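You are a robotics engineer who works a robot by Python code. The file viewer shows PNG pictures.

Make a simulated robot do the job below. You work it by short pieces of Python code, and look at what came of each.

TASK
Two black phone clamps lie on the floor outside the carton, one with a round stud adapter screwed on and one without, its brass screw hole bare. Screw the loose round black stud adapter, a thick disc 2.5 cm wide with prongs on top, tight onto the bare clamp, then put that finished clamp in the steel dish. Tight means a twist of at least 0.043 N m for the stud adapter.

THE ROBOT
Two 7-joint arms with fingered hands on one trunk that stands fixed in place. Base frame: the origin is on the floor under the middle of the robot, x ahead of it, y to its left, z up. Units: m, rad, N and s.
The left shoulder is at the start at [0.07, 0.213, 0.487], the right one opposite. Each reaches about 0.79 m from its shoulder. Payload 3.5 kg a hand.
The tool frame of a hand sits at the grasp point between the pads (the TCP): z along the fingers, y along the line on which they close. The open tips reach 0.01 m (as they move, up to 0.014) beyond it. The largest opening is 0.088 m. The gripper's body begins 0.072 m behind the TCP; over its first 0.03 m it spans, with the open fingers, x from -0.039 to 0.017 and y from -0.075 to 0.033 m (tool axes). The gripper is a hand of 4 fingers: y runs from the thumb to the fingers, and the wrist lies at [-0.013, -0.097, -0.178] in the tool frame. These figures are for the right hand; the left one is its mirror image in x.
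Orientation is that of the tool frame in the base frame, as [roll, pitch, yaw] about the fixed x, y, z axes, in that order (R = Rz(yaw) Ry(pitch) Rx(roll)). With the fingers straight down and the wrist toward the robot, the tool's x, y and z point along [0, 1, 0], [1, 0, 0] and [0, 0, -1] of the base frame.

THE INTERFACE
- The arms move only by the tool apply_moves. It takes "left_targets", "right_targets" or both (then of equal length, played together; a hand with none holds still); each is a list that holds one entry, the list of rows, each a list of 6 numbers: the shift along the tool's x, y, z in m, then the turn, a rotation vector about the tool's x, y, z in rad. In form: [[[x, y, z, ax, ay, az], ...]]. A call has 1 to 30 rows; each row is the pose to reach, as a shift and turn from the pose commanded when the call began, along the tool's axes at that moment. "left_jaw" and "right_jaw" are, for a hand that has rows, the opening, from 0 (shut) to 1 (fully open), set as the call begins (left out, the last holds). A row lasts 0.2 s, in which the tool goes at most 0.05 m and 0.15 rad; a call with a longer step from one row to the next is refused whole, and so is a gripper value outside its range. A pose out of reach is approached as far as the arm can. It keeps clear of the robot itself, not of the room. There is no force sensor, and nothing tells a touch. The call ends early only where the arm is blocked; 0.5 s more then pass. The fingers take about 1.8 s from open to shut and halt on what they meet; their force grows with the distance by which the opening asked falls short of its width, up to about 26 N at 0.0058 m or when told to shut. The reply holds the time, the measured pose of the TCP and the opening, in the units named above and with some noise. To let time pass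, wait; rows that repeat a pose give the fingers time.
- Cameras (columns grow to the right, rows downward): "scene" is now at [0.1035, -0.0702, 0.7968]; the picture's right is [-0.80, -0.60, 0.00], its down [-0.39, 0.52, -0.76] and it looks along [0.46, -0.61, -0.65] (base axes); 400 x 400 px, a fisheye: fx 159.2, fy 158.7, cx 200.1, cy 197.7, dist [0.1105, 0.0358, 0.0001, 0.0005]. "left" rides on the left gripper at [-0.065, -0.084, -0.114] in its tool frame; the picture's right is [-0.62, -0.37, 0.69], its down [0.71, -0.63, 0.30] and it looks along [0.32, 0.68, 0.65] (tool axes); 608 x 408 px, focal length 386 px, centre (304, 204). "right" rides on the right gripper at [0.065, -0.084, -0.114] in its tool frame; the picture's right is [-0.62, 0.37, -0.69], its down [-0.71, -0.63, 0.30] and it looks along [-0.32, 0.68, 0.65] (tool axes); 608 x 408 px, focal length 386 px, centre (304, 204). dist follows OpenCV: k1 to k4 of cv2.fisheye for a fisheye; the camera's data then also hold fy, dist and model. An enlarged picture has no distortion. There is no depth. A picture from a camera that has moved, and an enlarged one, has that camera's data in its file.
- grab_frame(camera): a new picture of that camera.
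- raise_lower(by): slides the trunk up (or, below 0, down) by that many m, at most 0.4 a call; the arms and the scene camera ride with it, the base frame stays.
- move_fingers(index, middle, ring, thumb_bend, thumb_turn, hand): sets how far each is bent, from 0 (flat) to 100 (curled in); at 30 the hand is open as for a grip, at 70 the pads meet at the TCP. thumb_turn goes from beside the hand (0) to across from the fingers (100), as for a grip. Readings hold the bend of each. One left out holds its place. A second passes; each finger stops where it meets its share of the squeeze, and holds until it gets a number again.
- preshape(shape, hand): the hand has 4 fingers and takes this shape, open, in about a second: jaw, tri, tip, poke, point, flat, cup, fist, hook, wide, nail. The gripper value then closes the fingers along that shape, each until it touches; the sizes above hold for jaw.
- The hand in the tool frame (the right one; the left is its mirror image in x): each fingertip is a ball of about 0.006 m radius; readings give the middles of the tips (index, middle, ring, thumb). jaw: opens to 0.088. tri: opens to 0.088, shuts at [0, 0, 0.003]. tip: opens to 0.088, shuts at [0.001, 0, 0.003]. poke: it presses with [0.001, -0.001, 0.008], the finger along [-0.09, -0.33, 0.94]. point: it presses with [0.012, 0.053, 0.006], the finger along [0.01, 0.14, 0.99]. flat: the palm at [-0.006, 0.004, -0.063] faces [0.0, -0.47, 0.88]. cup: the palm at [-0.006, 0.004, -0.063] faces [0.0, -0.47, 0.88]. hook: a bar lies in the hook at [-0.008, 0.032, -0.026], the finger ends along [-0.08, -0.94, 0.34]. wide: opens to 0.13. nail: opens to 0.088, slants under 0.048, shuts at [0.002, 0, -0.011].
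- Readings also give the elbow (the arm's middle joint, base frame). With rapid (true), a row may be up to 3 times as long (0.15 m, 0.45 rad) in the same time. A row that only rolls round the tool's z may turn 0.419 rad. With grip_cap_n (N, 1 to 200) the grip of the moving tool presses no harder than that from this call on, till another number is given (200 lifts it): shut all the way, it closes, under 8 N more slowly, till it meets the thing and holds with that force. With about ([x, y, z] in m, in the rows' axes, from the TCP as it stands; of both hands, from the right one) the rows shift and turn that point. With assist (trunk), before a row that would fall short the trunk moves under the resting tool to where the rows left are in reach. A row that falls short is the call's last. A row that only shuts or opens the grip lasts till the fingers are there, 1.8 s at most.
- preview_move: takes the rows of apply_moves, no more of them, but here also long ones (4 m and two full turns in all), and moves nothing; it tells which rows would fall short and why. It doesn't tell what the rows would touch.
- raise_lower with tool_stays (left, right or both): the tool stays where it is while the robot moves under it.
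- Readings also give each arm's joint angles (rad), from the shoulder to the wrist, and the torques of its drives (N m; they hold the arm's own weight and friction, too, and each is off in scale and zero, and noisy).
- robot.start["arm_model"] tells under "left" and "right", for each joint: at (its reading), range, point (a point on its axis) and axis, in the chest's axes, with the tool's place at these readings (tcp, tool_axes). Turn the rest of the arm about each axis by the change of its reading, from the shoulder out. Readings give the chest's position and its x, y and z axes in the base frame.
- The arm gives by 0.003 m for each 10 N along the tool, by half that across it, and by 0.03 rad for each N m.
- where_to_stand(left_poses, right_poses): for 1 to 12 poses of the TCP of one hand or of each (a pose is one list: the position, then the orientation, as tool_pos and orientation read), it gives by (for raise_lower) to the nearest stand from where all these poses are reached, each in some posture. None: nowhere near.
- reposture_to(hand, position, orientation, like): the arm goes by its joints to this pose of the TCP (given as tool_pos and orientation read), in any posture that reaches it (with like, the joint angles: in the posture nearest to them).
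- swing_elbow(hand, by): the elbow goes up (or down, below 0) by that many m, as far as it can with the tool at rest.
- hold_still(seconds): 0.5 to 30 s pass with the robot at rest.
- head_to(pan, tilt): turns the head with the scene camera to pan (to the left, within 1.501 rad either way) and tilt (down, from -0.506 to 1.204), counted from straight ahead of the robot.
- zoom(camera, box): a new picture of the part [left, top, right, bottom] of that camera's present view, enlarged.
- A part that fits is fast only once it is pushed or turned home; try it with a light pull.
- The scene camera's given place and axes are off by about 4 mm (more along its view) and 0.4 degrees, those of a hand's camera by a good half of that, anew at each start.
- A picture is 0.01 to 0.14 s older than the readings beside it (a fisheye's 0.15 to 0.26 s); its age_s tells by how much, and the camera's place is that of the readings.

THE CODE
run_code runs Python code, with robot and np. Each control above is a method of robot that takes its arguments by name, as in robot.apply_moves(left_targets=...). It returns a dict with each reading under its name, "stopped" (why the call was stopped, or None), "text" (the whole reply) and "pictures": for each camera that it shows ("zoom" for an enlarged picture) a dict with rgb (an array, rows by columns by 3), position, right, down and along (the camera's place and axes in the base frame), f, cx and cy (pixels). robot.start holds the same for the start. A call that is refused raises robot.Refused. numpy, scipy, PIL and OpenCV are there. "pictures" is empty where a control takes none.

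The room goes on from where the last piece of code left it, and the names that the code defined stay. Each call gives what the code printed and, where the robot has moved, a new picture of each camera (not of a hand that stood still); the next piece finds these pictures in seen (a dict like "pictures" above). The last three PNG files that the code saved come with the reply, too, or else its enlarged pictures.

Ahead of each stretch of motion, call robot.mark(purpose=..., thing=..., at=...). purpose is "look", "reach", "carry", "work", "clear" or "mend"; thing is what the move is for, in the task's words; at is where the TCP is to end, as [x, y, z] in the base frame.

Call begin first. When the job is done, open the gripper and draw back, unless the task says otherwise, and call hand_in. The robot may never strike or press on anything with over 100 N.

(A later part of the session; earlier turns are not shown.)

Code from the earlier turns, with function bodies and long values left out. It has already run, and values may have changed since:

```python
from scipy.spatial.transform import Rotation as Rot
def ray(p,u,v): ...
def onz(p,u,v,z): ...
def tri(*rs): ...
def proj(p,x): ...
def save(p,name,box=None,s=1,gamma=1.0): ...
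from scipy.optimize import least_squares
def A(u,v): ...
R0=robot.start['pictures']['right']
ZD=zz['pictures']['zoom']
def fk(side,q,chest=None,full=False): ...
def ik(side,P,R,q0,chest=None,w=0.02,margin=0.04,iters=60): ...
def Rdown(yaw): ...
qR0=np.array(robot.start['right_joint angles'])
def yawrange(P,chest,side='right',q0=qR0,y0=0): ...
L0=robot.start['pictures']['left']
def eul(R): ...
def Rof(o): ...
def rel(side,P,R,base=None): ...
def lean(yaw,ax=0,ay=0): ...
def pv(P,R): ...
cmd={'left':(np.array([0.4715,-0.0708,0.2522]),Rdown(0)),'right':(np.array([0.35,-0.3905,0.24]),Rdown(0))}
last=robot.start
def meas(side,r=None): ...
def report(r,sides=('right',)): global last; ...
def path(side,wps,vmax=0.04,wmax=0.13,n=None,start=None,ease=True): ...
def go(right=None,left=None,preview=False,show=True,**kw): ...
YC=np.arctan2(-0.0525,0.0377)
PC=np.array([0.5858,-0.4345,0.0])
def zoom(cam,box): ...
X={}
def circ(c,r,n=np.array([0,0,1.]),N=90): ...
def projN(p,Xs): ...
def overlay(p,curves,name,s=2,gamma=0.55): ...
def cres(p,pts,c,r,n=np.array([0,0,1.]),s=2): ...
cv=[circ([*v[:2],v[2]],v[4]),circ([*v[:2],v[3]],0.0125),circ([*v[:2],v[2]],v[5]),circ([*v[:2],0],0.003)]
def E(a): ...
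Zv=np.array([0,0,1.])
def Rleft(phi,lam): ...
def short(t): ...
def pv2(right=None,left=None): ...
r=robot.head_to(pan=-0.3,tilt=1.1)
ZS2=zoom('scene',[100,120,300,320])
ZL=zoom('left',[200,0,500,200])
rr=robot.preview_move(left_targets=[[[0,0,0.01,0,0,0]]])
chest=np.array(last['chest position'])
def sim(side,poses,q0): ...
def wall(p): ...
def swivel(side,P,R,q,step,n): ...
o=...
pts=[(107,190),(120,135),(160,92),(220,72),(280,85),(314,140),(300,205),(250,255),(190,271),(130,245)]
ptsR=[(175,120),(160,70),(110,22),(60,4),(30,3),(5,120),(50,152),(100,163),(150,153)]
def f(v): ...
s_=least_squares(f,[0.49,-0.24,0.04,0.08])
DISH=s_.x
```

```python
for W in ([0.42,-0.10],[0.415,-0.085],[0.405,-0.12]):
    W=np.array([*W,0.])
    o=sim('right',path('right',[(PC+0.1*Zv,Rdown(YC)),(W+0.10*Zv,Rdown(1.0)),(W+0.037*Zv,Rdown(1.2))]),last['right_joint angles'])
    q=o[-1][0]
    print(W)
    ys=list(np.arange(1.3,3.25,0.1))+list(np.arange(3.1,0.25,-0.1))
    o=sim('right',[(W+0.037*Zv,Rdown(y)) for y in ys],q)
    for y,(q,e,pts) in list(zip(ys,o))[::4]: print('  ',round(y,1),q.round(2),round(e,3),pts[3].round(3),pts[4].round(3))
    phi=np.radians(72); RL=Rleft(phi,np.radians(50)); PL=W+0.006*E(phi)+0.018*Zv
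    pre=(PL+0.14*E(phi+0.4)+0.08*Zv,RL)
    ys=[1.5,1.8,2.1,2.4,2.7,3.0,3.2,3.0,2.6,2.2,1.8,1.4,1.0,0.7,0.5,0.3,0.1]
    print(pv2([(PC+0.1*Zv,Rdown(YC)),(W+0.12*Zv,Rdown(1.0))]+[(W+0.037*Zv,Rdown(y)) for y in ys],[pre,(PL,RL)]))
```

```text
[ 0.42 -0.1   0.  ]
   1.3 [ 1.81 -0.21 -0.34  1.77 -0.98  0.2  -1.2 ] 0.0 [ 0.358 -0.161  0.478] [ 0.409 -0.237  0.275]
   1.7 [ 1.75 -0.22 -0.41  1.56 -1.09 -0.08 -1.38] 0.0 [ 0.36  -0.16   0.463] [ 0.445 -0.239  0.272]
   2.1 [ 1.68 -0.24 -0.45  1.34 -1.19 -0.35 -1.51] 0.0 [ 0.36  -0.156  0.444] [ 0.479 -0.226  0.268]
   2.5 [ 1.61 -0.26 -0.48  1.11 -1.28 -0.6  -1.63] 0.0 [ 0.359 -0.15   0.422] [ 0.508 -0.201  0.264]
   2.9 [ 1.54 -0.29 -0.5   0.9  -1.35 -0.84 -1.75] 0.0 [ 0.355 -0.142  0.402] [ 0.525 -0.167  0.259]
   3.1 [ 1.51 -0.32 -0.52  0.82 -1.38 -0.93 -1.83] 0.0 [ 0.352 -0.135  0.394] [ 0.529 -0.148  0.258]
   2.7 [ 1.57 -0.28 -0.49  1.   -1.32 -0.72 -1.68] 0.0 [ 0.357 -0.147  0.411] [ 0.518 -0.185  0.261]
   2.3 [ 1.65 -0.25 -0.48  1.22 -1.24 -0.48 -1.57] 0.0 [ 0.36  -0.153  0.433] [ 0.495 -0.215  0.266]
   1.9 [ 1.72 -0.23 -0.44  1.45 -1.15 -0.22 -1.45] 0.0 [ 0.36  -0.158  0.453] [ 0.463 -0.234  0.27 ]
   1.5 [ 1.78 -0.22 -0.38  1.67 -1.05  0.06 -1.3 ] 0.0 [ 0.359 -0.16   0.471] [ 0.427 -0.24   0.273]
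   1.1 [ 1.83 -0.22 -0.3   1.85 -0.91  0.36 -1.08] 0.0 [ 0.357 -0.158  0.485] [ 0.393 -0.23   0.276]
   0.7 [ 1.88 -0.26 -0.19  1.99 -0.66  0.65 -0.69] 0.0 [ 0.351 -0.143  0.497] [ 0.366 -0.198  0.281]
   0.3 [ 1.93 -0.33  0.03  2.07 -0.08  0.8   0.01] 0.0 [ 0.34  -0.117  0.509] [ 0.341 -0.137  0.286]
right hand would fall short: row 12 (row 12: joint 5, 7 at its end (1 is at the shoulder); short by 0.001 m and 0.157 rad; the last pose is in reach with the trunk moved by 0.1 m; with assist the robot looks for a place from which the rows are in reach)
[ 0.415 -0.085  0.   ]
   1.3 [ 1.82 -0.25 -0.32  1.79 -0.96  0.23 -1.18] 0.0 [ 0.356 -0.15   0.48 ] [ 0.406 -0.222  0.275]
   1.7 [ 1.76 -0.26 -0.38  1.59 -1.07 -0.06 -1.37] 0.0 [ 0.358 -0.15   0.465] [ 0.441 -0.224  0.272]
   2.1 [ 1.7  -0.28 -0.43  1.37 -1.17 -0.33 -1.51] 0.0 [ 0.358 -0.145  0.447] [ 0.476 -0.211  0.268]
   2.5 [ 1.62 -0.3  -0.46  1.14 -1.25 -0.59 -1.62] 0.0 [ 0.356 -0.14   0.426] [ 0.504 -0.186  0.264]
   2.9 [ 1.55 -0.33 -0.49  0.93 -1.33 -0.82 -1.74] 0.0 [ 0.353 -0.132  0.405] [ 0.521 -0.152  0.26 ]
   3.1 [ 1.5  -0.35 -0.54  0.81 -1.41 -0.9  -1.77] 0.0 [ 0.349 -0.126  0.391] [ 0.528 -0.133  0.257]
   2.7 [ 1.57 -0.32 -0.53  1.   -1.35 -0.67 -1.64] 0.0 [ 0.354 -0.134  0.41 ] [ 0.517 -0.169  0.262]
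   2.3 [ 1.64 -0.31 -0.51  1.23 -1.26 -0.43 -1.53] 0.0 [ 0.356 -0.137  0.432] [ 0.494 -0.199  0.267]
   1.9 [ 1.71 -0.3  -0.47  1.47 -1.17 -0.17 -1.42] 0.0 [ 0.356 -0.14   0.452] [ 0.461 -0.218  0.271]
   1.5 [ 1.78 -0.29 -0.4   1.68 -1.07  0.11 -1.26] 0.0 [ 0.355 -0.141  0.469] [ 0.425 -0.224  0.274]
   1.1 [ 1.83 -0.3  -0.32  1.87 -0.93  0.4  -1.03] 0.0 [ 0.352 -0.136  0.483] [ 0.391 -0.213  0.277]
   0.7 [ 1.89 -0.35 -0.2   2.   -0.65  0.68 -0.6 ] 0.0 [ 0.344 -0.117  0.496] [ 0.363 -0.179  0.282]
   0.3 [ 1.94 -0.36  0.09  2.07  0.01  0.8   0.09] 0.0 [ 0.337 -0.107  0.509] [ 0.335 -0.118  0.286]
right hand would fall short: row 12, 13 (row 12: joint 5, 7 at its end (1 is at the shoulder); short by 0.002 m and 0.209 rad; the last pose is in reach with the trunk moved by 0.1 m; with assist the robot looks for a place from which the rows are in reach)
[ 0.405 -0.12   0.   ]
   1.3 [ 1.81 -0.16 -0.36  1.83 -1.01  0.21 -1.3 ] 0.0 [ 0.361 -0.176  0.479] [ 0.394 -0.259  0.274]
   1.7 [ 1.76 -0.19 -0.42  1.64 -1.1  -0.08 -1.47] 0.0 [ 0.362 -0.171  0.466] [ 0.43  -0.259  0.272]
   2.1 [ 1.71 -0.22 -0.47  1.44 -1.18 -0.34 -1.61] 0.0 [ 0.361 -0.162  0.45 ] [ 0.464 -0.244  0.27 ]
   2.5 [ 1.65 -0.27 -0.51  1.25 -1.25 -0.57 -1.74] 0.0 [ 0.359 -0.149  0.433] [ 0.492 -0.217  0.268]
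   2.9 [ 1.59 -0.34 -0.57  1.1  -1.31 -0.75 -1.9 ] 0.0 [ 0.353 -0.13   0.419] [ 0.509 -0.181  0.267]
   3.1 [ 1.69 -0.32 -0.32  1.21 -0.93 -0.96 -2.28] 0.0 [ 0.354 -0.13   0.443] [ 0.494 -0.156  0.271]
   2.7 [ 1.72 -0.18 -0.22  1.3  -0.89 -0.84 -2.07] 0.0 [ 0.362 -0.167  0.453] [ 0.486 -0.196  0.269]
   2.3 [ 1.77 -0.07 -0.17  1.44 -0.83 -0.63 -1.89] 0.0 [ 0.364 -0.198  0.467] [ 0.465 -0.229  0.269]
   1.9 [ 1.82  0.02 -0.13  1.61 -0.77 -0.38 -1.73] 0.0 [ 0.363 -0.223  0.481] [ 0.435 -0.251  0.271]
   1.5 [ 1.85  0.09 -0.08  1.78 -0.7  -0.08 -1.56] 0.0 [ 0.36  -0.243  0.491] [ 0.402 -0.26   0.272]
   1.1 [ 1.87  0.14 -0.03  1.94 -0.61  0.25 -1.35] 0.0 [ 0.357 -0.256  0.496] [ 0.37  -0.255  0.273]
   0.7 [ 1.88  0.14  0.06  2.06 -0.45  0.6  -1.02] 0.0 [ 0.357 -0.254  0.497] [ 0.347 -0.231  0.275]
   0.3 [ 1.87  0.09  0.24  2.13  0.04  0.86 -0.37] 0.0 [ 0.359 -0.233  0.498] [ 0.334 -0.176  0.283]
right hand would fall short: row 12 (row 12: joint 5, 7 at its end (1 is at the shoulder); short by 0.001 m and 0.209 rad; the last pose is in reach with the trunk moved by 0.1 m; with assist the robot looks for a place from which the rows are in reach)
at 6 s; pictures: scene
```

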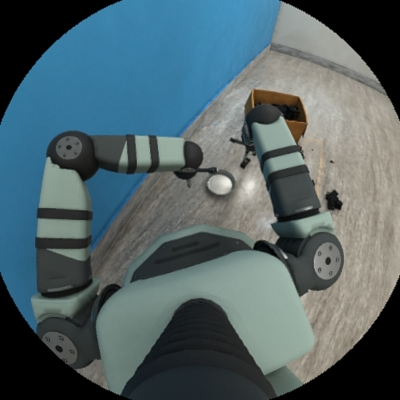

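```python
def caps(side,q,op=0.086):
    P,R,pts,ax=fk(side,q,chest,True); s=1 if side=='right' else -1
    T=lambda x,y,z: P+R@np.array([s*x,y,z])
    h=op/2+0.006
    cam=np.array([0.065,-0.084,-0.114]); cb=cam-0.018*np.array([-0.32,0.68,0.65])
    return {'up':(pts[2],pts[3],0.055),'fore':(pts[3],pts[4],0.048),'w':(pts[4],pts[5],0.042),'palm':(pts[5],T(-0.011,-0.02,-0.09),0.04),
      'cam':(T(*cb),T(*cb),0.028),'br':(T(*cb),T(0,-0.075,-0.145),0.014),
      'f1':(T(0,h,0.002),T(0,max(h,0.035)+0.003,-0.035),0.015),'f2':(T(-0.005,max(h,0.035)+0.003,-0.035),T(-0.01,0.01,-0.075),0.02),
      't1':(T(0,-h,0.002),T(0,-0.045,-0.05),0.01),'t2':(T(0,-0.045,-0.05),T(0,-0.04,-0.09),0.018)}
tt=np.linspace(0,1,9)[:,None]
def clear(A_,B_,skip=()):
    best=(9,None)
    for a,(p,q,r1) in A_.items():
        pa=p+(q-p)*tt
        for b,(u,v,r2) in B_.items():
            if (a,b) in skip: continue
            pb=u+(v-u)*tt
            d=np.sqrt(((pa[:,None]-pb[None])**2).sum(-1)).min()-r1-r2
            if d<best[0]: best=(round(float(d),3),(a,b))
    return best
def wclear(A_): return min((round(min(wall(p),wall(q))-r,3),k) for k,(p,q,r) in A_.items())
def bclear(A_): # rough: base/trunk front at x=0.25 under z=0.3, chest x=0.18 above
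    return min((round(min(x[0]-(0.25 if x[2]<0.3 else 0.19) for x in (p,q))-r,3),k) for k,(p,q,r) in A_.items() if k not in('up',))
W=np.array([0.42,-0.11,0]); phi=np.radians(72); lam=np.radians(50)
RL=Rleft(phi,lam); PL=W+0.006*E(phi)+0.018*Zv; YW=phi-np.pi/2
qLh,e=ik('left',PL,RL,[1.47,-0.15,0.17,1.45,-0.78,0.5,-0.12],chest); print(qLh.round(2),e,wclear(caps('left',qLh)),bclear(caps('left',qLh)))
carry=path('right',[(PC+0.015*Zv,Rdown(YC))])
oc=sim('right',carry,last['right_joint angles'])
carry=path('right',[(PC+[-0.015,0.01,0.09],Rdown(YC)),(W+[0.01,-0.03,0.09],Rdown(YW)),(W+0.015*Zv,Rdown(YW))],start=(PC+0.015*Zv,Rdown(YC)))
oc=sim('right',carry,oc[-1][0]); CR=[caps('right',x[0],0.07) for x in oc]
print(oc[-1][0].round(2),oc[-1][2][3].round(3),bclear(CR[-1]),max(x[1] for x in oc))
qL=np.array(last['left_joint angles'])
res=[]
for dx in (-0.03,0,0.03):
  for dy in (0.1,0.14,0.18):
    for dz in (0.08,0.16,0.24):
      for la in (10,30,50):
        for ph in (72,95):
          P=PL+[dx,dy,dz]; R=Rleft(np.radians(ph),np.radians(la))
          back=sim('left',path('left',[(P,R)],start=(PL,RL),ease=False),qLh)
          q,e,_=back[-1]
          if e>1e-3: continue
          CL=caps('left',q)
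          c=min(clear(CL,c_) for c_ in CR[-7::2]+CR[-1:]); w=min(wclear(caps('left',b[0])) for b in back); b=bclear(CL)
          res.append((min(c[0],w[0],b[0]+0.02),(dx,dy,dz,la,ph),c,w,b,q.round(2)))
res.sort(key=lambda x:-x[0])
for x in res[:10]: print(x)
```

```text
[ 1.48 -0.15  0.16  1.48 -0.77  0.5  -0.13] 0.00014585632376760065 (np.float64(0.065), 'up') (np.float64(0.068), 'cam')
[ 1.8  -0.36  0.32  1.94  0.76  0.57  0.96] [ 0.342 -0.101  0.472] (np.float64(0.018), 'fore') 0.00010433213851780563
(0.054, (-0.03, 0.18, 0.16, 10, 72), (0.054, ('cam', 'fore')), (np.float64(0.061), 'up'), (np.float64(0.036), 'fore'), array([ 2.45, -0.24,  0.06,  2.4 , -0.4 ,  0.6 , -0.13]))
(0.052, (0.03, 0.18, 0.16, 10, 72), (0.052, ('cam', 'fore')), (np.float64(0.06), 'palm'), (np.float64(0.048), 'fore'), array([ 2.4 , -0.22,  0.02,  2.18, -0.38,  0.43, -0.09]))
(0.05, (0, 0.18, 0.16, 10, 72), (0.05, ('cam', 'fore')), (np.float64(0.06), 'up'), (np.float64(0.041), 'fore'), array([ 2.43, -0.23,  0.04,  2.29, -0.39,  0.51, -0.11]))
(np.float64(0.043), (0, 0.18, 0.16, 30, 95), (0.056, ('t1', 'cam')), (np.float64(0.043), 'up'), (np.float64(0.069), 'fore'), array([ 2.31, -0.01,  0.06,  2.37, -0.42,  0.77,  0.12]))
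(np.float64(0.042), (-0.03, 0.18, 0.16, 30, 95), (0.053, ('t1', 'cam')), (np.float64(0.042), 'up'), (np.float64(0.055), 'w'), array([ 2.3 , -0.02,  0.04,  2.47, -0.49,  0.86,  0.04]))
(0.041, (0, 0.18, 0.08, 10, 72), (0.041, ('cam', 'fore')), (np.float64(0.06), 'up'), (np.float64(0.038), 'cam'), array([ 2.12, -0.22,  0.01,  2.16, -0.38,  0.67, -0.16]))
(np.float64(0.041), (0.03, 0.18, 0.16, 30, 95), (0.065, ('cam', 'fore')), (np.float64(0.041), 'f2'), (np.float64(0.071), 'fore'), array([ 2.3 , -0.01,  0.07,  2.26, -0.37,  0.67,  0.18]))
(0.04, (0.03, 0.18, 0.08, 10, 72), (0.04, ('cam', 'cam')), (np.float64(0.058), 'fore'), (np.float64(0.068), 'cam'), array([ 2.11, -0.22, -0.  ,  2.06, -0.37,  0.58, -0.14]))
(0.039, (0.03, 0.1, 0.24, 30, 72), (0.039, ('cam', 'fore')), (np.float64(0.059), 'up'), (np.float64(0.026), 'fore'), array([ 2.52, -0.11,  0.13,  2.12, -0.53,  0.24,  0.08]))
(0.038, (-0.03, 0.14, 0.08, 30, 72), (0.038, ('t1', 'cam')), (np.float64(0.045), 'up'), (np.float64(0.023), 'cam'), array([ 1.95, -0.06, -0.05,  2.14, -0.82,  0.62, -0.42]))
at 6 s; pictures: none, as the robot has not moved
```

```python
W=np.array([0.425,-0.115,0]); phi=np.radians(74); lam=np.radians(50)
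RL=Rleft(phi,lam); PL=W+0.006*E(phi)+0.018*Zv; YW=phi-np.pi/2
qLh,e=ik('left',PL,RL,[1.47,-0.15,0.17,1.45,-0.78,0.5,-0.12],chest); CLh=caps('left',qLh,0.065)
PP=PL+[0,0.18,0.15]; RP=Rleft(np.radians(76),np.radians(14))
back=sim('left',path('left',[(PP,RP)],start=(PL,RL),ease=False),qLh); qLp=back[-1][0]
print('park',PP.round(3),qLp.round(2),wclear(caps('left',qLp)),bclear(caps('left',qLp)))
qL=np.array(last['left_joint angles'])
print('joint path',[ (wclear(caps('left',qL+(qLp-qL)*t))[0],bclear(caps('left',qL+(qLp-qL)*t))[0]) for t in np.linspace(0,1,6)])
o=sim('left',path('left',[(PP,RP)]),qL); print('cartesian',o[-1][0].round(2),min(wclear(caps('left',x[0])) for x in o))
wp=[(PC+0.015*Zv,Rdown(YC)),(PC+[-0.015,0.01,0.09],Rdown(YC)),(W+[0.01,-0.03,0.09],Rdown(YW)),(W+0.015*Zv,Rdown(YW)),(W+0.09*Zv,Rdown(YW))]
print(pv2(wp,[(PP,RP)]))
o=sim('right',path('right',[(PC+0.1*Zv,Rdown(YC)),(W+0.10*Zv,Rdown(1.0)),(W+0.037*Zv,Rdown(1.2))]),last['right_joint angles'])
ys=list(np.arange(1.2,2.95,0.1))+list(np.arange(2.8,0.05,-0.1))
o=sim('right',[(W+0.035*Zv,Rdown(y)) for y in ys],o[-1][0])
for y,(q,e,pts) in list(zip(ys,o))[17::2]: print(round(y,1),q.round(2),clear(caps('right',q,0.04),CLh,skip=[(a,b) for a in('f1','t1') for b in ('f1','t1')]))
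for top in (2.7,2.9):
  ys=[1.5,1.8,2.1,2.4,top,2.4,2.0,1.6,1.2,0.8,0.5,0.9,1.3,1.7,2.1,2.5,top,2.4,2.0,1.6]
  print(top,pv2([(PC+0.1*Zv,Rdown(YC)),(W+0.12*Zv,Rdown(1.0))]+[(W+0.037*Zv,Rdown(y)) for y in ys],[(PP,RP),(PL,RL)]))
```

```text
park [0.427 0.071 0.168] [ 2.37 -0.17  0.06  2.27 -0.36  0.54 -0.06] (np.float64(0.078), 'f2') (np.float64(0.055), 'fore')
joint path [(np.float64(0.095), np.float64(0.101)), (np.float64(0.098), np.float64(0.082)), (np.float64(0.1), np.float64(0.071)), (np.float64(0.103), np.float64(0.061)), (np.float64(0.101), np.float64(0.053)), (np.float64(0.078), np.float64(0.055))]
cartesian [ 1.88  0.68  1.01  2.26  0.68  0.57 -0.38] (np.float64(-0.052), 'up')
every row is in reach
2.9 [ 1.52 -0.25 -0.51  0.86 -1.38 -0.85 -1.74] (0.007, ('t1', 'f2'))
2.7 [ 1.55 -0.24 -0.51  0.95 -1.34 -0.74 -1.68] (0.002, ('f2', 't2'))
2.5 [ 1.59 -0.23 -0.5   1.06 -1.3  -0.62 -1.62] (-0.003, ('f2', 't2'))
2.3 [ 1.63 -0.22 -0.5   1.18 -1.26 -0.49 -1.57] (-0.006, ('f2', 't2'))
2.1 [ 1.66 -0.21 -0.48  1.3  -1.22 -0.37 -1.51] (-0.008, ('f2', 'palm'))
1.9 [ 1.7  -0.2  -0.46  1.42 -1.17 -0.24 -1.45] (-0.012, ('f2', 'palm'))
1.7 [ 1.73 -0.19 -0.44  1.53 -1.12 -0.1  -1.39] (-0.014, ('f2', 'palm'))
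1.5 [ 1.76 -0.18 -0.41  1.64 -1.07  0.03 -1.31] (-0.013, ('f2', 'palm'))
1.3 [ 1.79 -0.18 -0.37  1.74 -1.01  0.18 -1.22] (-0.01, ('f2', 'palm'))
1.1 [ 1.81 -0.18 -0.33  1.83 -0.93  0.33 -1.1 ] (-0.01, ('f2', 'f2'))
0.9 [ 1.84 -0.2  -0.29  1.91 -0.84  0.48 -0.95] (-0.009, ('f2', 'f2'))
0.7 [ 1.86 -0.22 -0.23  1.97 -0.7   0.62 -0.74] (-0.009, ('f1', 'f2'))
0.5 [ 1.89 -0.26 -0.14  2.03 -0.48  0.74 -0.45] (-0.009, ('f1', 'f2'))
0.3 [ 1.92 -0.29 -0.02  2.06 -0.16  0.8  -0.07] (-0.008, ('f1', 'f2'))
0.1 [ 1.92 -0.31  0.13  2.06  0.21  0.78  0.33] (-0.022, ('cam', 'cam'))
2.7 right hand would fall short: row 9 (row 9: the arm would meet the other arm; short by 0.0 m and 3.019 rad; another posture of the arm reaches the last pose; with assist the robot looks for a place from which the rows are in reach)
2.9 right hand would fall short: row 9 (row 9: the arm would meet the other arm; short by 0.0 m and 3.019 rad; another posture of the arm reaches the last pose; with assist the robot looks for a place from which the rows are in reach)
at 6 s; pictures: scene
```

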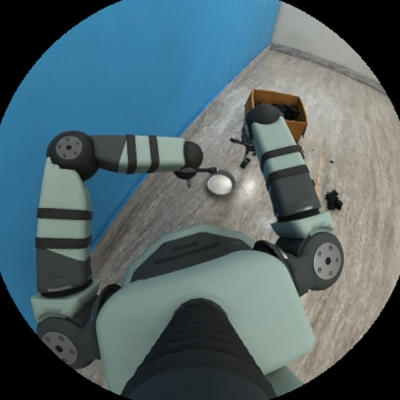

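```python
for Wxy,ph,la in (((0.425,-0.115),80,58),((0.425,-0.115),88,58),((0.415,-0.125),80,58),((0.415,-0.125),80,64)):
    W=np.array([*Wxy,0]); phi=np.radians(ph); lam=np.radians(la)
    RL=Rleft(phi,lam); PL=W+0.029*E(phi)+0.023*Zv; YW=phi
    q,e=ik('left',PL,RL,[1.42,-0.15,0.12,1.45,-0.85,0.5,-0.12],chest)
    sw=swivel('left',PL,RL,q,-0.03,8)+swivel('left',PL,RL,q,0.03,8)
    qLh=min(sw,key=lambda x:abs(x[0][1]+0.2))[0]; CLh=caps('left',qLh,0.03)
    print(Wxy,ph,la,'hold',qLh.round(2),wclear(CLh),bclear(CLh))
    PP=PL+0.065*E(phi)+0.05*Zv; RP=Rleft(phi,lam-0.15)
    back=sim('left',path('left',[(PP,RP)],start=(PL,RL),ease=False),qLh); qLp=back[-1][0]; CLp=caps('left',qLp,0.086)
    print('  park',PP.round(3),qLp.round(2),wclear(CLp),bclear(CLp))
    print('  joint path',[ (float(wclear(caps('left',qL+(qLp-qL)*t))[0]),float(bclear(caps('left',qL+(qLp-qL)*t))[0])) for t in np.linspace(0,1,6)])
    oc=sim('right',path('right',[(PC+0.015*Zv,Rdown(YC))]),last['right_joint angles'])
    carry=path('right',[(PC+[-0.015,0.01,0.09],Rdown(YC+0.2)),(W+[0.01,-0.03,0.09],Rdown(YW-0.1)),(W+0.015*Zv,Rdown(YW))],start=(PC+0.015*Zv,Rdown(YC)))
    oc=sim('right',carry,oc[-1][0]); print('  place',oc[-1][0].round(2),min(clear(caps('right',x[0],0.086),CLp) for x in oc[-8:]))
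    ys=list(np.arange(1.4,2.95,0.1))+list(np.arange(2.8,0.05,-0.1))
    o=sim('right',[(W+0.035*Zv,Rdown(y)) for y in ys],oc[-1][0])
    print('  ',[(round(float(y),1),clear(caps('right',q,0.04),CLh,skip=[(a,b) for a in('f1','t1') for b in ('f1','t1')])) for y,(q,e,pts) in list(zip(ys,o))[15::4]])
    ys=[1.5,1.8,2.1,2.4,2.9,2.4,2.0,1.6,1.2,0.8,0.5,0.9,1.3,1.7,2.1,2.5,2.9,2.4,2.0,1.6]
    print('  ',pv2([(PC+0.1*Zv,Rdown(YC)),(W+0.12*Zv,Rdown(1.0))]+[(W+0.035*Zv,Rdown(y)) for y in ys],[(PP,RP),(PL,RL)]))
```

```text
(0.425, -0.115) 80 58 hold [ 1.43 -0.19  0.    1.45 -1.    0.67 -0.02] (np.float64(0.072), 'fore') (np.float64(0.069), 'cam')
  park [ 0.441 -0.022  0.073] [ 1.7  -0.15 -0.1   1.76 -1.03  0.65 -0.09] (np.float64(0.035), 'fore') (np.float64(0.077), 'cam')
  joint path [(0.095, 0.101), (0.087, 0.094), (0.079, 0.089), (0.071, 0.083), (0.063, 0.078), (0.035, 0.077)]
  place [ 1.69 -0.22 -0.45  1.62 -1.08  0.16 -1.23] (0.027, ('f2', 'f1'))
   [(2.9, (0.022, ('f2', 't1'))), (2.5, (0.014, ('f2', 't1'))), (2.1, (0.01, ('f2', 't1'))), (1.7, (0.015, ('f2', 't1'))), (1.3, (0.009, ('f2', 'f1'))), (0.9, (0.005, ('f2', 'f1'))), (0.5, (0.01, ('f2', 'f1'))), (0.1, (0.003, ('cam', 'cam')))]
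   every row is in reach
(0.425, -0.115) 88 58 hold [ 1.42 -0.19  0.06  1.54 -0.96  0.84 -0.03] (np.float64(0.075), 'up') (np.float64(0.043), 'w')
  park [ 0.428 -0.021  0.073] [ 1.69 -0.15 -0.03  1.88 -1.01  0.84 -0.12] (np.float64(0.056), 'up') (np.float64(0.044), 'w')
  joint path [(0.095, 0.101), (0.087, 0.086), (0.078, 0.073), (0.07, 0.061), (0.063, 0.055), (0.056, 0.044)]
  place [ 1.67 -0.22 -0.48  1.54 -1.13  0.06 -1.28] (0.028, ('f2', 'f1'))
   [(2.9, (0.019, ('f2', 't1'))), (2.5, (0.012, ('f2', 't1'))), (2.1, (0.011, ('f2', 't1'))), (1.7, (0.014, ('f2', 'f2'))), (1.3, (0.007, ('f2', 'f1'))), (0.9, (0.006, ('f2', 'f1'))), (0.5, (0.013, ('f2', 'f1'))), (0.1, (-0.013, ('cam', 'cam')))]
   every row is in reach
(0.415, -0.125) 80 58 hold [ 1.42 -0.2   0.03  1.48 -0.98  0.69 -0.04] (np.float64(0.076), 'up') (np.float64(0.059), 'cam')
  park [ 0.431 -0.032  0.073] [ 1.7  -0.16 -0.06  1.79 -1.01  0.68 -0.12] (np.float64(0.047), 'fore') (np.float64(0.067), 'cam')
  joint path [(0.095, 0.101), (0.087, 0.091), (0.079, 0.082), (0.072, 0.074), (0.065, 0.068), (0.047, 0.067)]
  place [ 1.69 -0.2  -0.46  1.66 -1.1   0.16 -1.28] (0.027, ('f2', 'f1'))
   [(2.9, (0.022, ('f2', 't1'))), (2.5, (0.014, ('f2', 't1'))), (2.1, (0.01, ('f2', 't1'))), (1.7, (0.015, ('f2', 't1'))), (1.3, (0.009, ('f2', 'f1'))), (0.9, (0.005, ('f2', 'f1'))), (0.5, (0.01, ('f2', 'f1'))), (0.1, (0.003, ('cam', 'cam')))]
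   every row is in reach
(0.415, -0.125) 80 64 hold [ 1.34 -0.17  0.01  1.38 -1.1   0.65 -0.04] (np.float64(0.074), 'up') (np.float64(0.061), 'w')
  park [ 0.431 -0.032  0.073] [ 1.62 -0.13 -0.1   1.72 -1.15  0.65 -0.14] (np.float64(0.036), 'fore') (np.float64(0.07), 'cam')
  joint path [(0.095, 0.101), (0.085, 0.094), (0.075, 0.088), (0.066, 0.08), (0.058, 0.073), (0.036, 0.07)]
  place [ 1.69 -0.2  -0.46  1.66 -1.1   0.16 -1.28] (0.027, ('f2', 'f1'))
   [(2.9, (0.023, ('f2', 't1'))), (2.5, (0.016, ('f2', 't1'))), (2.1, (0.012, ('f2', 't1'))), (1.7, (0.016, ('f2', 't1'))), (1.3, (0.01, ('f2', 'f1'))), (0.9, (0.007, ('f2', 'f1'))), (0.5, (0.012, ('f2', 'f1'))), (0.1, (0.017, ('cam', 'cam')))]
   every row is in reach
at 6 s; pictures: scene
```

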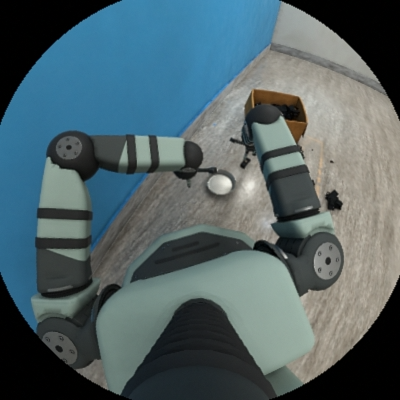

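```python
cmd['right']=(np.array([0.5859,-0.4362,0.0905]),Rot.from_rotvec([0,0,-0.0028]).as_matrix()@cmd['right'][1])
PC=np.array([0.5861,-0.4347,0]); YC=-0.961
robot.mark(purpose='reach',thing='bare phone clamp',at=[0.586,-0.435,0.018])
r=go(right=path('right',[(PC+0.018*Zv,Rdown(YC))],n=4))
H2=robot.grab_frame(camera='right')['pictures']['right']
uv=proj(H2,[0.6363,-0.5222,0.013]); print(uv)
ZA2=zoom('right',[uv[0]-50,uv[1]-34,uv[0]+50,uv[1]+33])
uv=proj(H2,[0.5861,-0.4347,0.031]); print(uv)
ZC2=zoom('right',[uv[0]-120,uv[1]-80,uv[0]+120,uv[1]+81])
overlay(ZA2,cv,'a.png'); overlay(ZC2,[np.array([X[k] for k in ('nearL_top','nearR_top','farR_top','farL_top','nearL_top')]),X['hole']],'b.png')
```

```text
t 7.7 stopped None chest [0.0009, -0.0019, 0.4366]
right pos [ 0.5854 -0.4331  0.0181] err mm [-0.7  1.6  0.1] rot err [0.0002 0.0026 0.0022] open 0.0864 bend [31.0, 30.0, 95.0, 30.0, 97.0]
  tips [[0.0065, 0.0487, 0.0021], [-0.0067, 0.0504, 0.0031], [-0.021, -0.0061, -0.0461], [0.0001, -0.05, 0.0014]] 
  q [1.623, 0.12, -0.298, 1.107, 0.195, -0.086, 0.827] tau [16.64, 0.02, -1.53, -3.49, 0.62, 0.56, 0.01]
[354.71712396 160.5761387 ]
[303.41079326 271.7197589 ]
at 8 s; pictures: scene, right, a.png, b.png
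```

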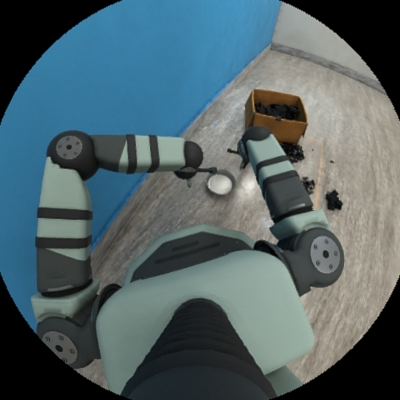

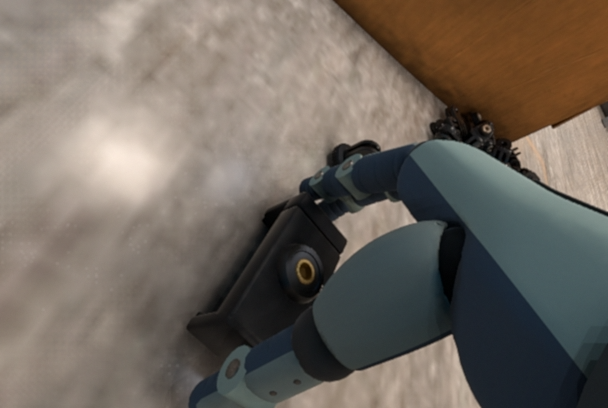

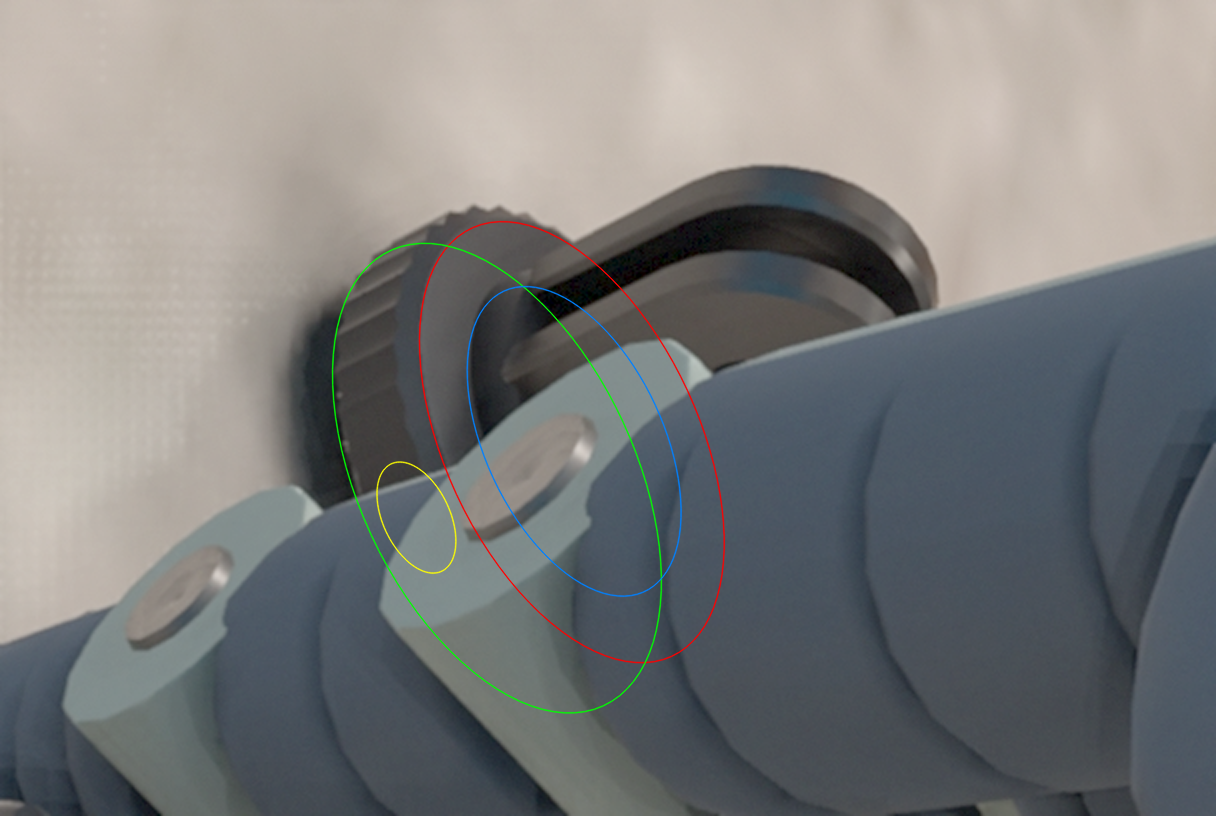

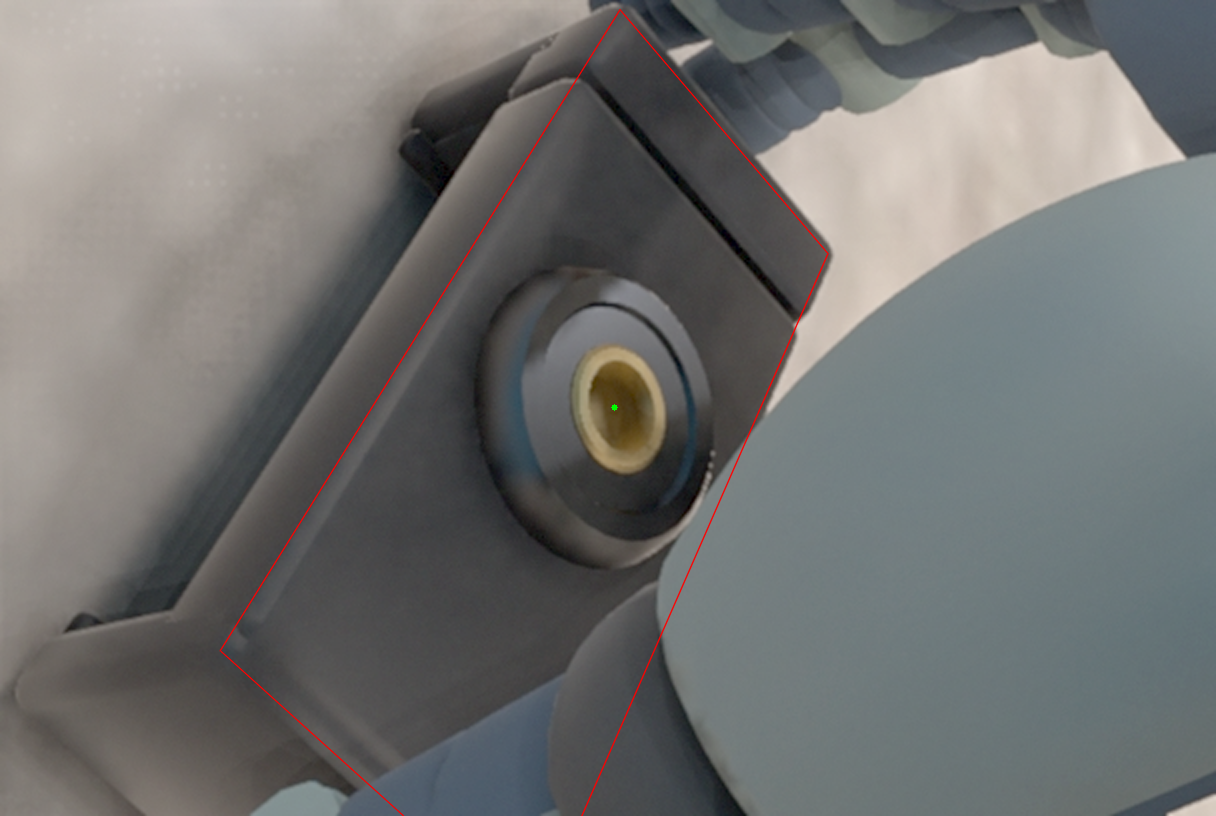

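```python
cmd['right']=(PC+0.018*Zv+[-0.0002,0.0012,0],Rdown(YC+0.002))
r=go(right=[cmd['right']],right_jaw=0.0,grip_cap_n=10)
W=np.array([0.42,-0.122,0]); phi=np.radians(84); lam=np.radians(61)
RL=Rleft(phi,lam); PL=W+0.029*E(phi)+0.023*Zv; YW=phi
q,e=ik('left',PL,RL,[1.40,-0.15,0.05,1.45,-1.0,0.7,-0.05],chest)
sw=swivel('left',PL,RL,q,-0.02,10)+swivel('left',PL,RL,q,0.02,10)
qLh=min(sw,key=lambda x:abs(x[0][1]+0.22))[0]; CLh=caps('left',qLh,0.03)
PP=PL+0.062*E(phi)+0.05*Zv; RP=Rleft(phi,lam-0.17)
back=sim('left',path('left',[(PP,RP)],start=(PL,RL),ease=False),qLh); qLp=back[-1][0]; CLp=caps('left',qLp,0.086)
print(qLh.round(2),wclear(CLh),bclear(CLh),PP.round(3),qLp.round(2),wclear(CLp),bclear(CLp))
qL=np.array(last['left_joint angles'])
for t in np.linspace(0,1,9):
    q=qL+(qLp-qL)*t; c=caps('left',q); print(fk('left',q,chest)[0].round(3),wclear(c),bclear(c),'dish',round(min(np.linalg.norm(x[:2]-DISH[:2])-0.075-rr for p_,q_,rr in c.values() for x in (p_,q_) if x[2]-rr<0.08) if any(x[2]-rr<0.08 for p_,q_,rr in c.values() for x in (p_,q_)) else 9,3))
```

```text
t 9.0 stopped None chest [0.0009, -0.0019, 0.4366]
right pos [ 0.5855 -0.4329  0.0184] err mm [-0.4  0.6  0.4] rot err [0.0015 0.0023 0.0002] open 0.0667 bend [41.0, 42.0, 95.0, 38.0, 98.0]
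  tips [[0.0073, 0.0383, 0.0027], [-0.0076, 0.0371, 0.0027], [-0.021, -0.0061, -0.0461], [0.0001, -0.0439, 0.0023]] 
  q [1.623, 0.12, -0.298, 1.108, 0.195, -0.084, 0.827] tau [16.25, -0.02, -1.6, -3.7, 0.62, 0.49, -0.02]
[ 1.39 -0.22 -0.02  1.46 -1.05  0.78 -0.  ] (np.float64(0.084), 'up') (np.float64(0.052), 'w') [ 0.43  -0.031  0.073] [ 1.67 -0.21 -0.1   1.81 -1.08  0.78 -0.09] (np.float64(0.054), 'fore') (np.float64(0.056), 'w')
[ 0.471 -0.072  0.203] (np.float64(0.095), 'up') (np.float64(0.101), 'fore') dish 9
[ 0.468 -0.09   0.156] (np.float64(0.091), 'up') (np.float64(0.092), 'cam') dish 9
[ 0.46  -0.101  0.117] (np.float64(0.087), 'up') (np.float64(0.085), 'cam') dish 9
[ 0.449 -0.105  0.086] (np.float64(0.084), 'up') (np.float64(0.078), 'cam') dish 0.043
[ 0.439 -0.102  0.065] (np.float64(0.08), 'up') (np.float64(0.07), 'cam') dish 0.044
[ 0.43  -0.093  0.054] (np.float64(0.077), 'up') (np.float64(0.065), 'cam') dish 0.053
[ 0.425 -0.078  0.052] (np.float64(0.074), 'up') (np.float64(0.061), 'cam') dish 0.069
[ 0.424 -0.057  0.059] (np.float64(0.071), 'up') (np.float64(0.06), 'cam') dish 0.092
[ 0.43  -0.031  0.073] (np.float64(0.054), 'fore') (np.float64(0.056), 'w') dish 0.121
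at 9 s; pictures: scene, right
```

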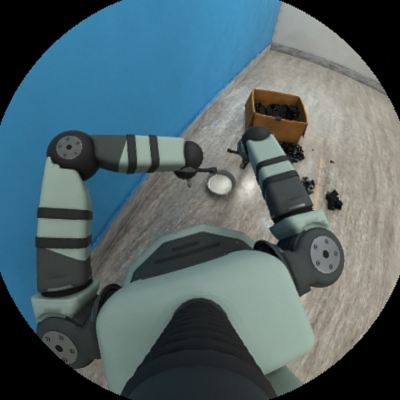

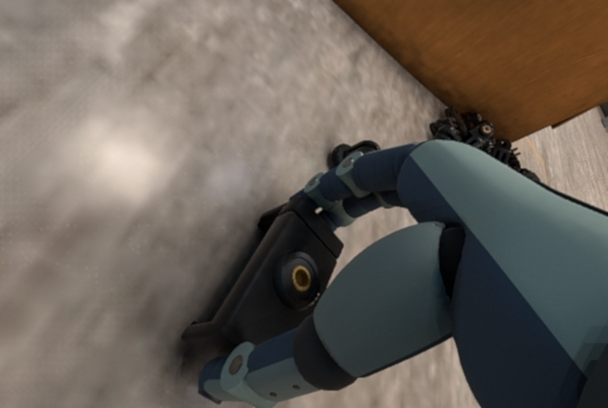

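```python
print('lowest tip',min(min(fk('left',qL+(qLp-qL)*t,chest)[0][2]+(fk('left',qL+(qLp-qL)*t,chest)[1]@np.array(v_))[2] for v_ in ([0,0.055,0.008],[0,-0.055,0.008],[0.03,0.05,0],[0.039,0,-0.07])) for t in np.linspace(0,1,21)))
robot.mark(purpose='reach',thing='bare phone clamp (to steady it with the left hand)',at=[float(v) for v in PP])
r=robot.preshape(shape='tip',hand='left')
r=robot.reposture_to(hand='left',position=[float(v) for v in PP],orientation=eul(RP),like=[float(v) for v in qLp])
cmd['left']=(PP,RP); report(r,('left',)); print(r['left_elbow'],wall(r['left_elbow']))
```

```text
lowest tip 0.03257934291956677
t 13.1 stopped None chest [0.0022, 0.0002, 0.4427]
left pos [ 0.4288 -0.0319  0.0728] err mm [-0.7 -0.4 -0.2] rot err [ 0.0039  0.0019 -0.0039] open 0.086 bend [31.0, 93.0, 95.0, 30.0, 97.0]
  tips [[0.0004, 0.0479, 0.001], [0.0066, -0.0027, -0.0403], [0.0205, -0.0064, -0.0469], [0.0, -0.0503, 0.0009]] 
  q [1.656, -0.197, -0.091, 1.791, -1.065, 0.78, -0.091] tau [13.79, 0.51, 0.34, 0.23, -0.98, 0.15, -0.1]
[0.3622, 0.1575, 0.4387] 0.1204384724186704
at 13 s; pictures: scene, left
```

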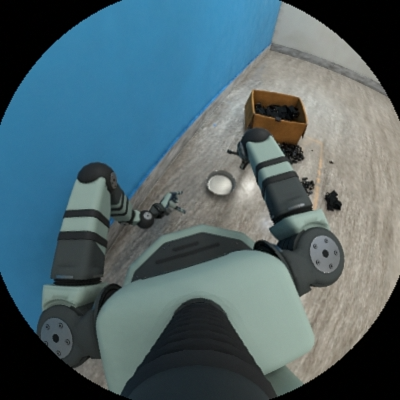

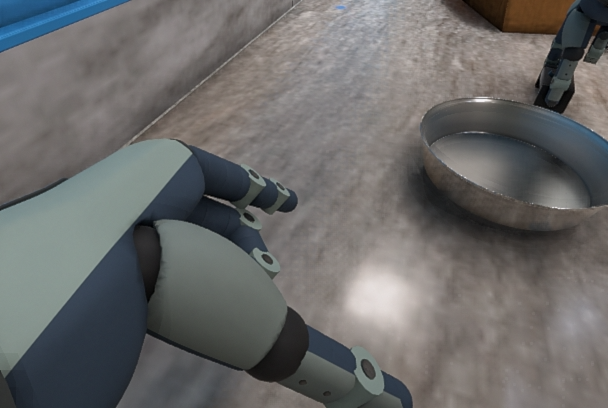

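```python
report(r,('right',)); print(r['trunk travel left (down, up)'])
chest=np.array(last['chest position'])
PW=W+0.003*E(phi)
carry=path('right',[(PC+[-0.004,0.003,0.06],Rdown(YC+0.1)),(PC+[-0.04,0.05,0.10],Rdown(YC+0.55)),(PW+[0.015,-0.04,0.095],Rdown(YW-0.25)),(PW+0.05*Zv,Rdown(YW)),(PW+0.0185*Zv,Rdown(YW))])
print(len(carry)); 
for P,R in carry: print(P.round(3),round(np.linalg.norm(P[:2]-DISH[:2]),3),end='; ')
oc=sim('right',carry,last['right_joint angles']); CLp=caps('left',last['left_joint angles'])
print(min(clear(caps('right',x[0],0.086),CLp) for x in oc[-8:]))
rr=go(right=carry,preview=True)
```

```text
t 13.1 stopped None chest [0.0022, 0.0002, 0.4427]
right pos [ 0.5865 -0.4341  0.0189] err mm [ 0.6 -0.6  0.9] rot err [0.0015 0.0023 0.0002] open 0.0648 bend [43.0, 43.0, 100.0, 39.0, 99.0]
  tips [[0.0083, 0.036, 0.0037], [-0.0081, 0.0356, 0.0033], [-0.0208, -0.0042, -0.0567], [-0.0008, -0.0403, 0.0031]] 
  q [1.604, 0.122, -0.295, 1.091, 0.197, -0.082, 0.831] tau [16.26, 0.22, -1.49, -3.3, 0.56, 0.5, -0.02]
[0.0, 0.84]
23
[ 0.584 -0.433  0.045] 0.207; [ 0.581 -0.431  0.064] 0.204; [ 0.575 -0.425  0.077] 0.196; [ 0.567 -0.414  0.088] 0.183; [ 0.557 -0.4    0.096] 0.166; [ 0.547 -0.386  0.1  ] 0.149; [ 0.538 -0.372  0.1  ] 0.132; [ 0.529 -0.356  0.1  ] 0.115; [ 0.52 -0.34  0.1 ] 0.096; [ 0.51  -0.323  0.1  ] 0.077; [ 0.501 -0.305  0.1  ] 0.057; [ 0.492 -0.286  0.099] 0.038; [ 0.483 -0.267  0.099] 0.02; [ 0.474 -0.248  0.098] 0.016; [ 0.465 -0.229  0.098] 0.031; [ 0.457 -0.211  0.097] 0.05; [ 0.45  -0.193  0.097] 0.069; [ 0.442 -0.176  0.096] 0.087; [ 0.436 -0.159  0.095] 0.104; [ 0.428 -0.14   0.085] 0.125; [ 0.422 -0.123  0.064] 0.143; [ 0.42  -0.119  0.043] 0.147; [ 0.42  -0.119  0.019] 0.147; (0.022, ('f2', 'f1'))
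every row is in reach
right fingertips at the last pose, as now bent (base frame): [[0.416, -0.083, 0.014], [0.432, -0.084, 0.015], [0.44, -0.125, 0.074], [0.416, -0.159, 0.015]]
at 13 s; pictures: scene
```

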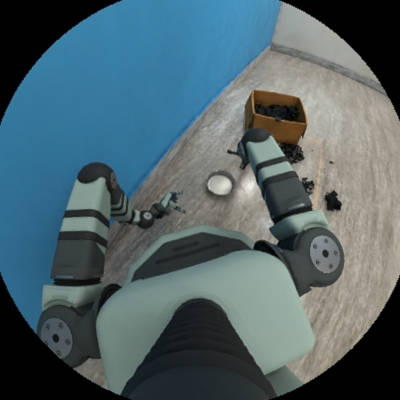

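```python
PW=W+0.002*E(phi)
carry=carry[:-3]+[(PW+[0.002,-0.004,0.064],Rdown(YW-0.04)),(PW+0.043*Zv,Rdown(YW)),(PW+0.027*Zv,Rdown(YW)),(PW+0.0185*Zv,Rdown(YW))]
robot.mark(purpose='carry',thing='bare phone clamp',at=[float(v) for v in PW+0.0185*Zv])
r=go(right=carry); report(r,('left',))
H3=robot.grab_frame(camera='right')['pictures']['right']; G3=robot.grab_frame(camera='left')['pictures']['left']
def zat(cam,pic,x,w):
    uv=proj(pic,x); h=w*408/608
    l=min(max(uv[0]-w/2,0),608-w); t=min(max(uv[1]-h/2,0),408-h)
    return zoom(cam,[l,t,l+w,t+h])
ZC3=zat('right',H3,W+0.025*Zv,240); ZG3=zat('left',G3,W+0.02*Zv,200)
def clampwire(c,a):
    e=E(a); n=E(a+np.pi/2); c=np.array([c[0],c[1],0])
    rect=lambda z: np.array([c+e*i*0.0325+n*j*0.015+Zv*z for i,j in((1,1),(1,-1),(-1,-1),(-1,1),(1,1))])
    return [rect(0.0275),rect(0.0),circ(c+0.0316*Zv,0.0045)]
overlay(ZC3,clampwire(W,phi),'a.png'); overlay(ZG3,clampwire(W,phi),'b.png')
```

```text
t 18.9 stopped None chest [0.0021, 0.0005, 0.4429]
right pos [ 0.4198 -0.1202  0.0184] err mm [-0.4 -0.2 -0.1] rot err [0.0007 0.0009 0.0031] open 0.0644 bend [43.0, 43.0, 100.0, 39.0, 99.0]
  tips [[0.0075, 0.0354, 0.0036], [-0.0067, 0.0353, 0.003], [-0.0208, -0.0042, -0.0567], [-0.0008, -0.0403, 0.0031]] 
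  q [1.691, -0.183, -0.436, 1.614, -1.079, 0.099, -1.311] tau [14.26, 0.75, -1.22, -1.39, -0.93, 0.16, -0.02]
t 18.9 stopped None chest [0.0021, 0.0005, 0.4429]
left pos [ 0.4289 -0.0318  0.0729] err mm [-0.6 -0.3 -0.1] rot err [ 0.0038  0.0012 -0.0031] open 0.086 bend [31.0, 93.0, 95.0, 30.0, 97.0]
  tips [[0.0004, 0.0479, 0.001], [0.0066, -0.0027, -0.0403], [0.0205, -0.0064, -0.0469], [0.0, -0.0503, 0.0009]] 
  q [1.656, -0.197, -0.091, 1.791, -1.061, 0.78, -0.091] tau [13.16, 0.07, 0.25, -0.02, -1.04, 0.21, -0.1]
at 19 s; pictures: scene, right, a.png, b.png
```

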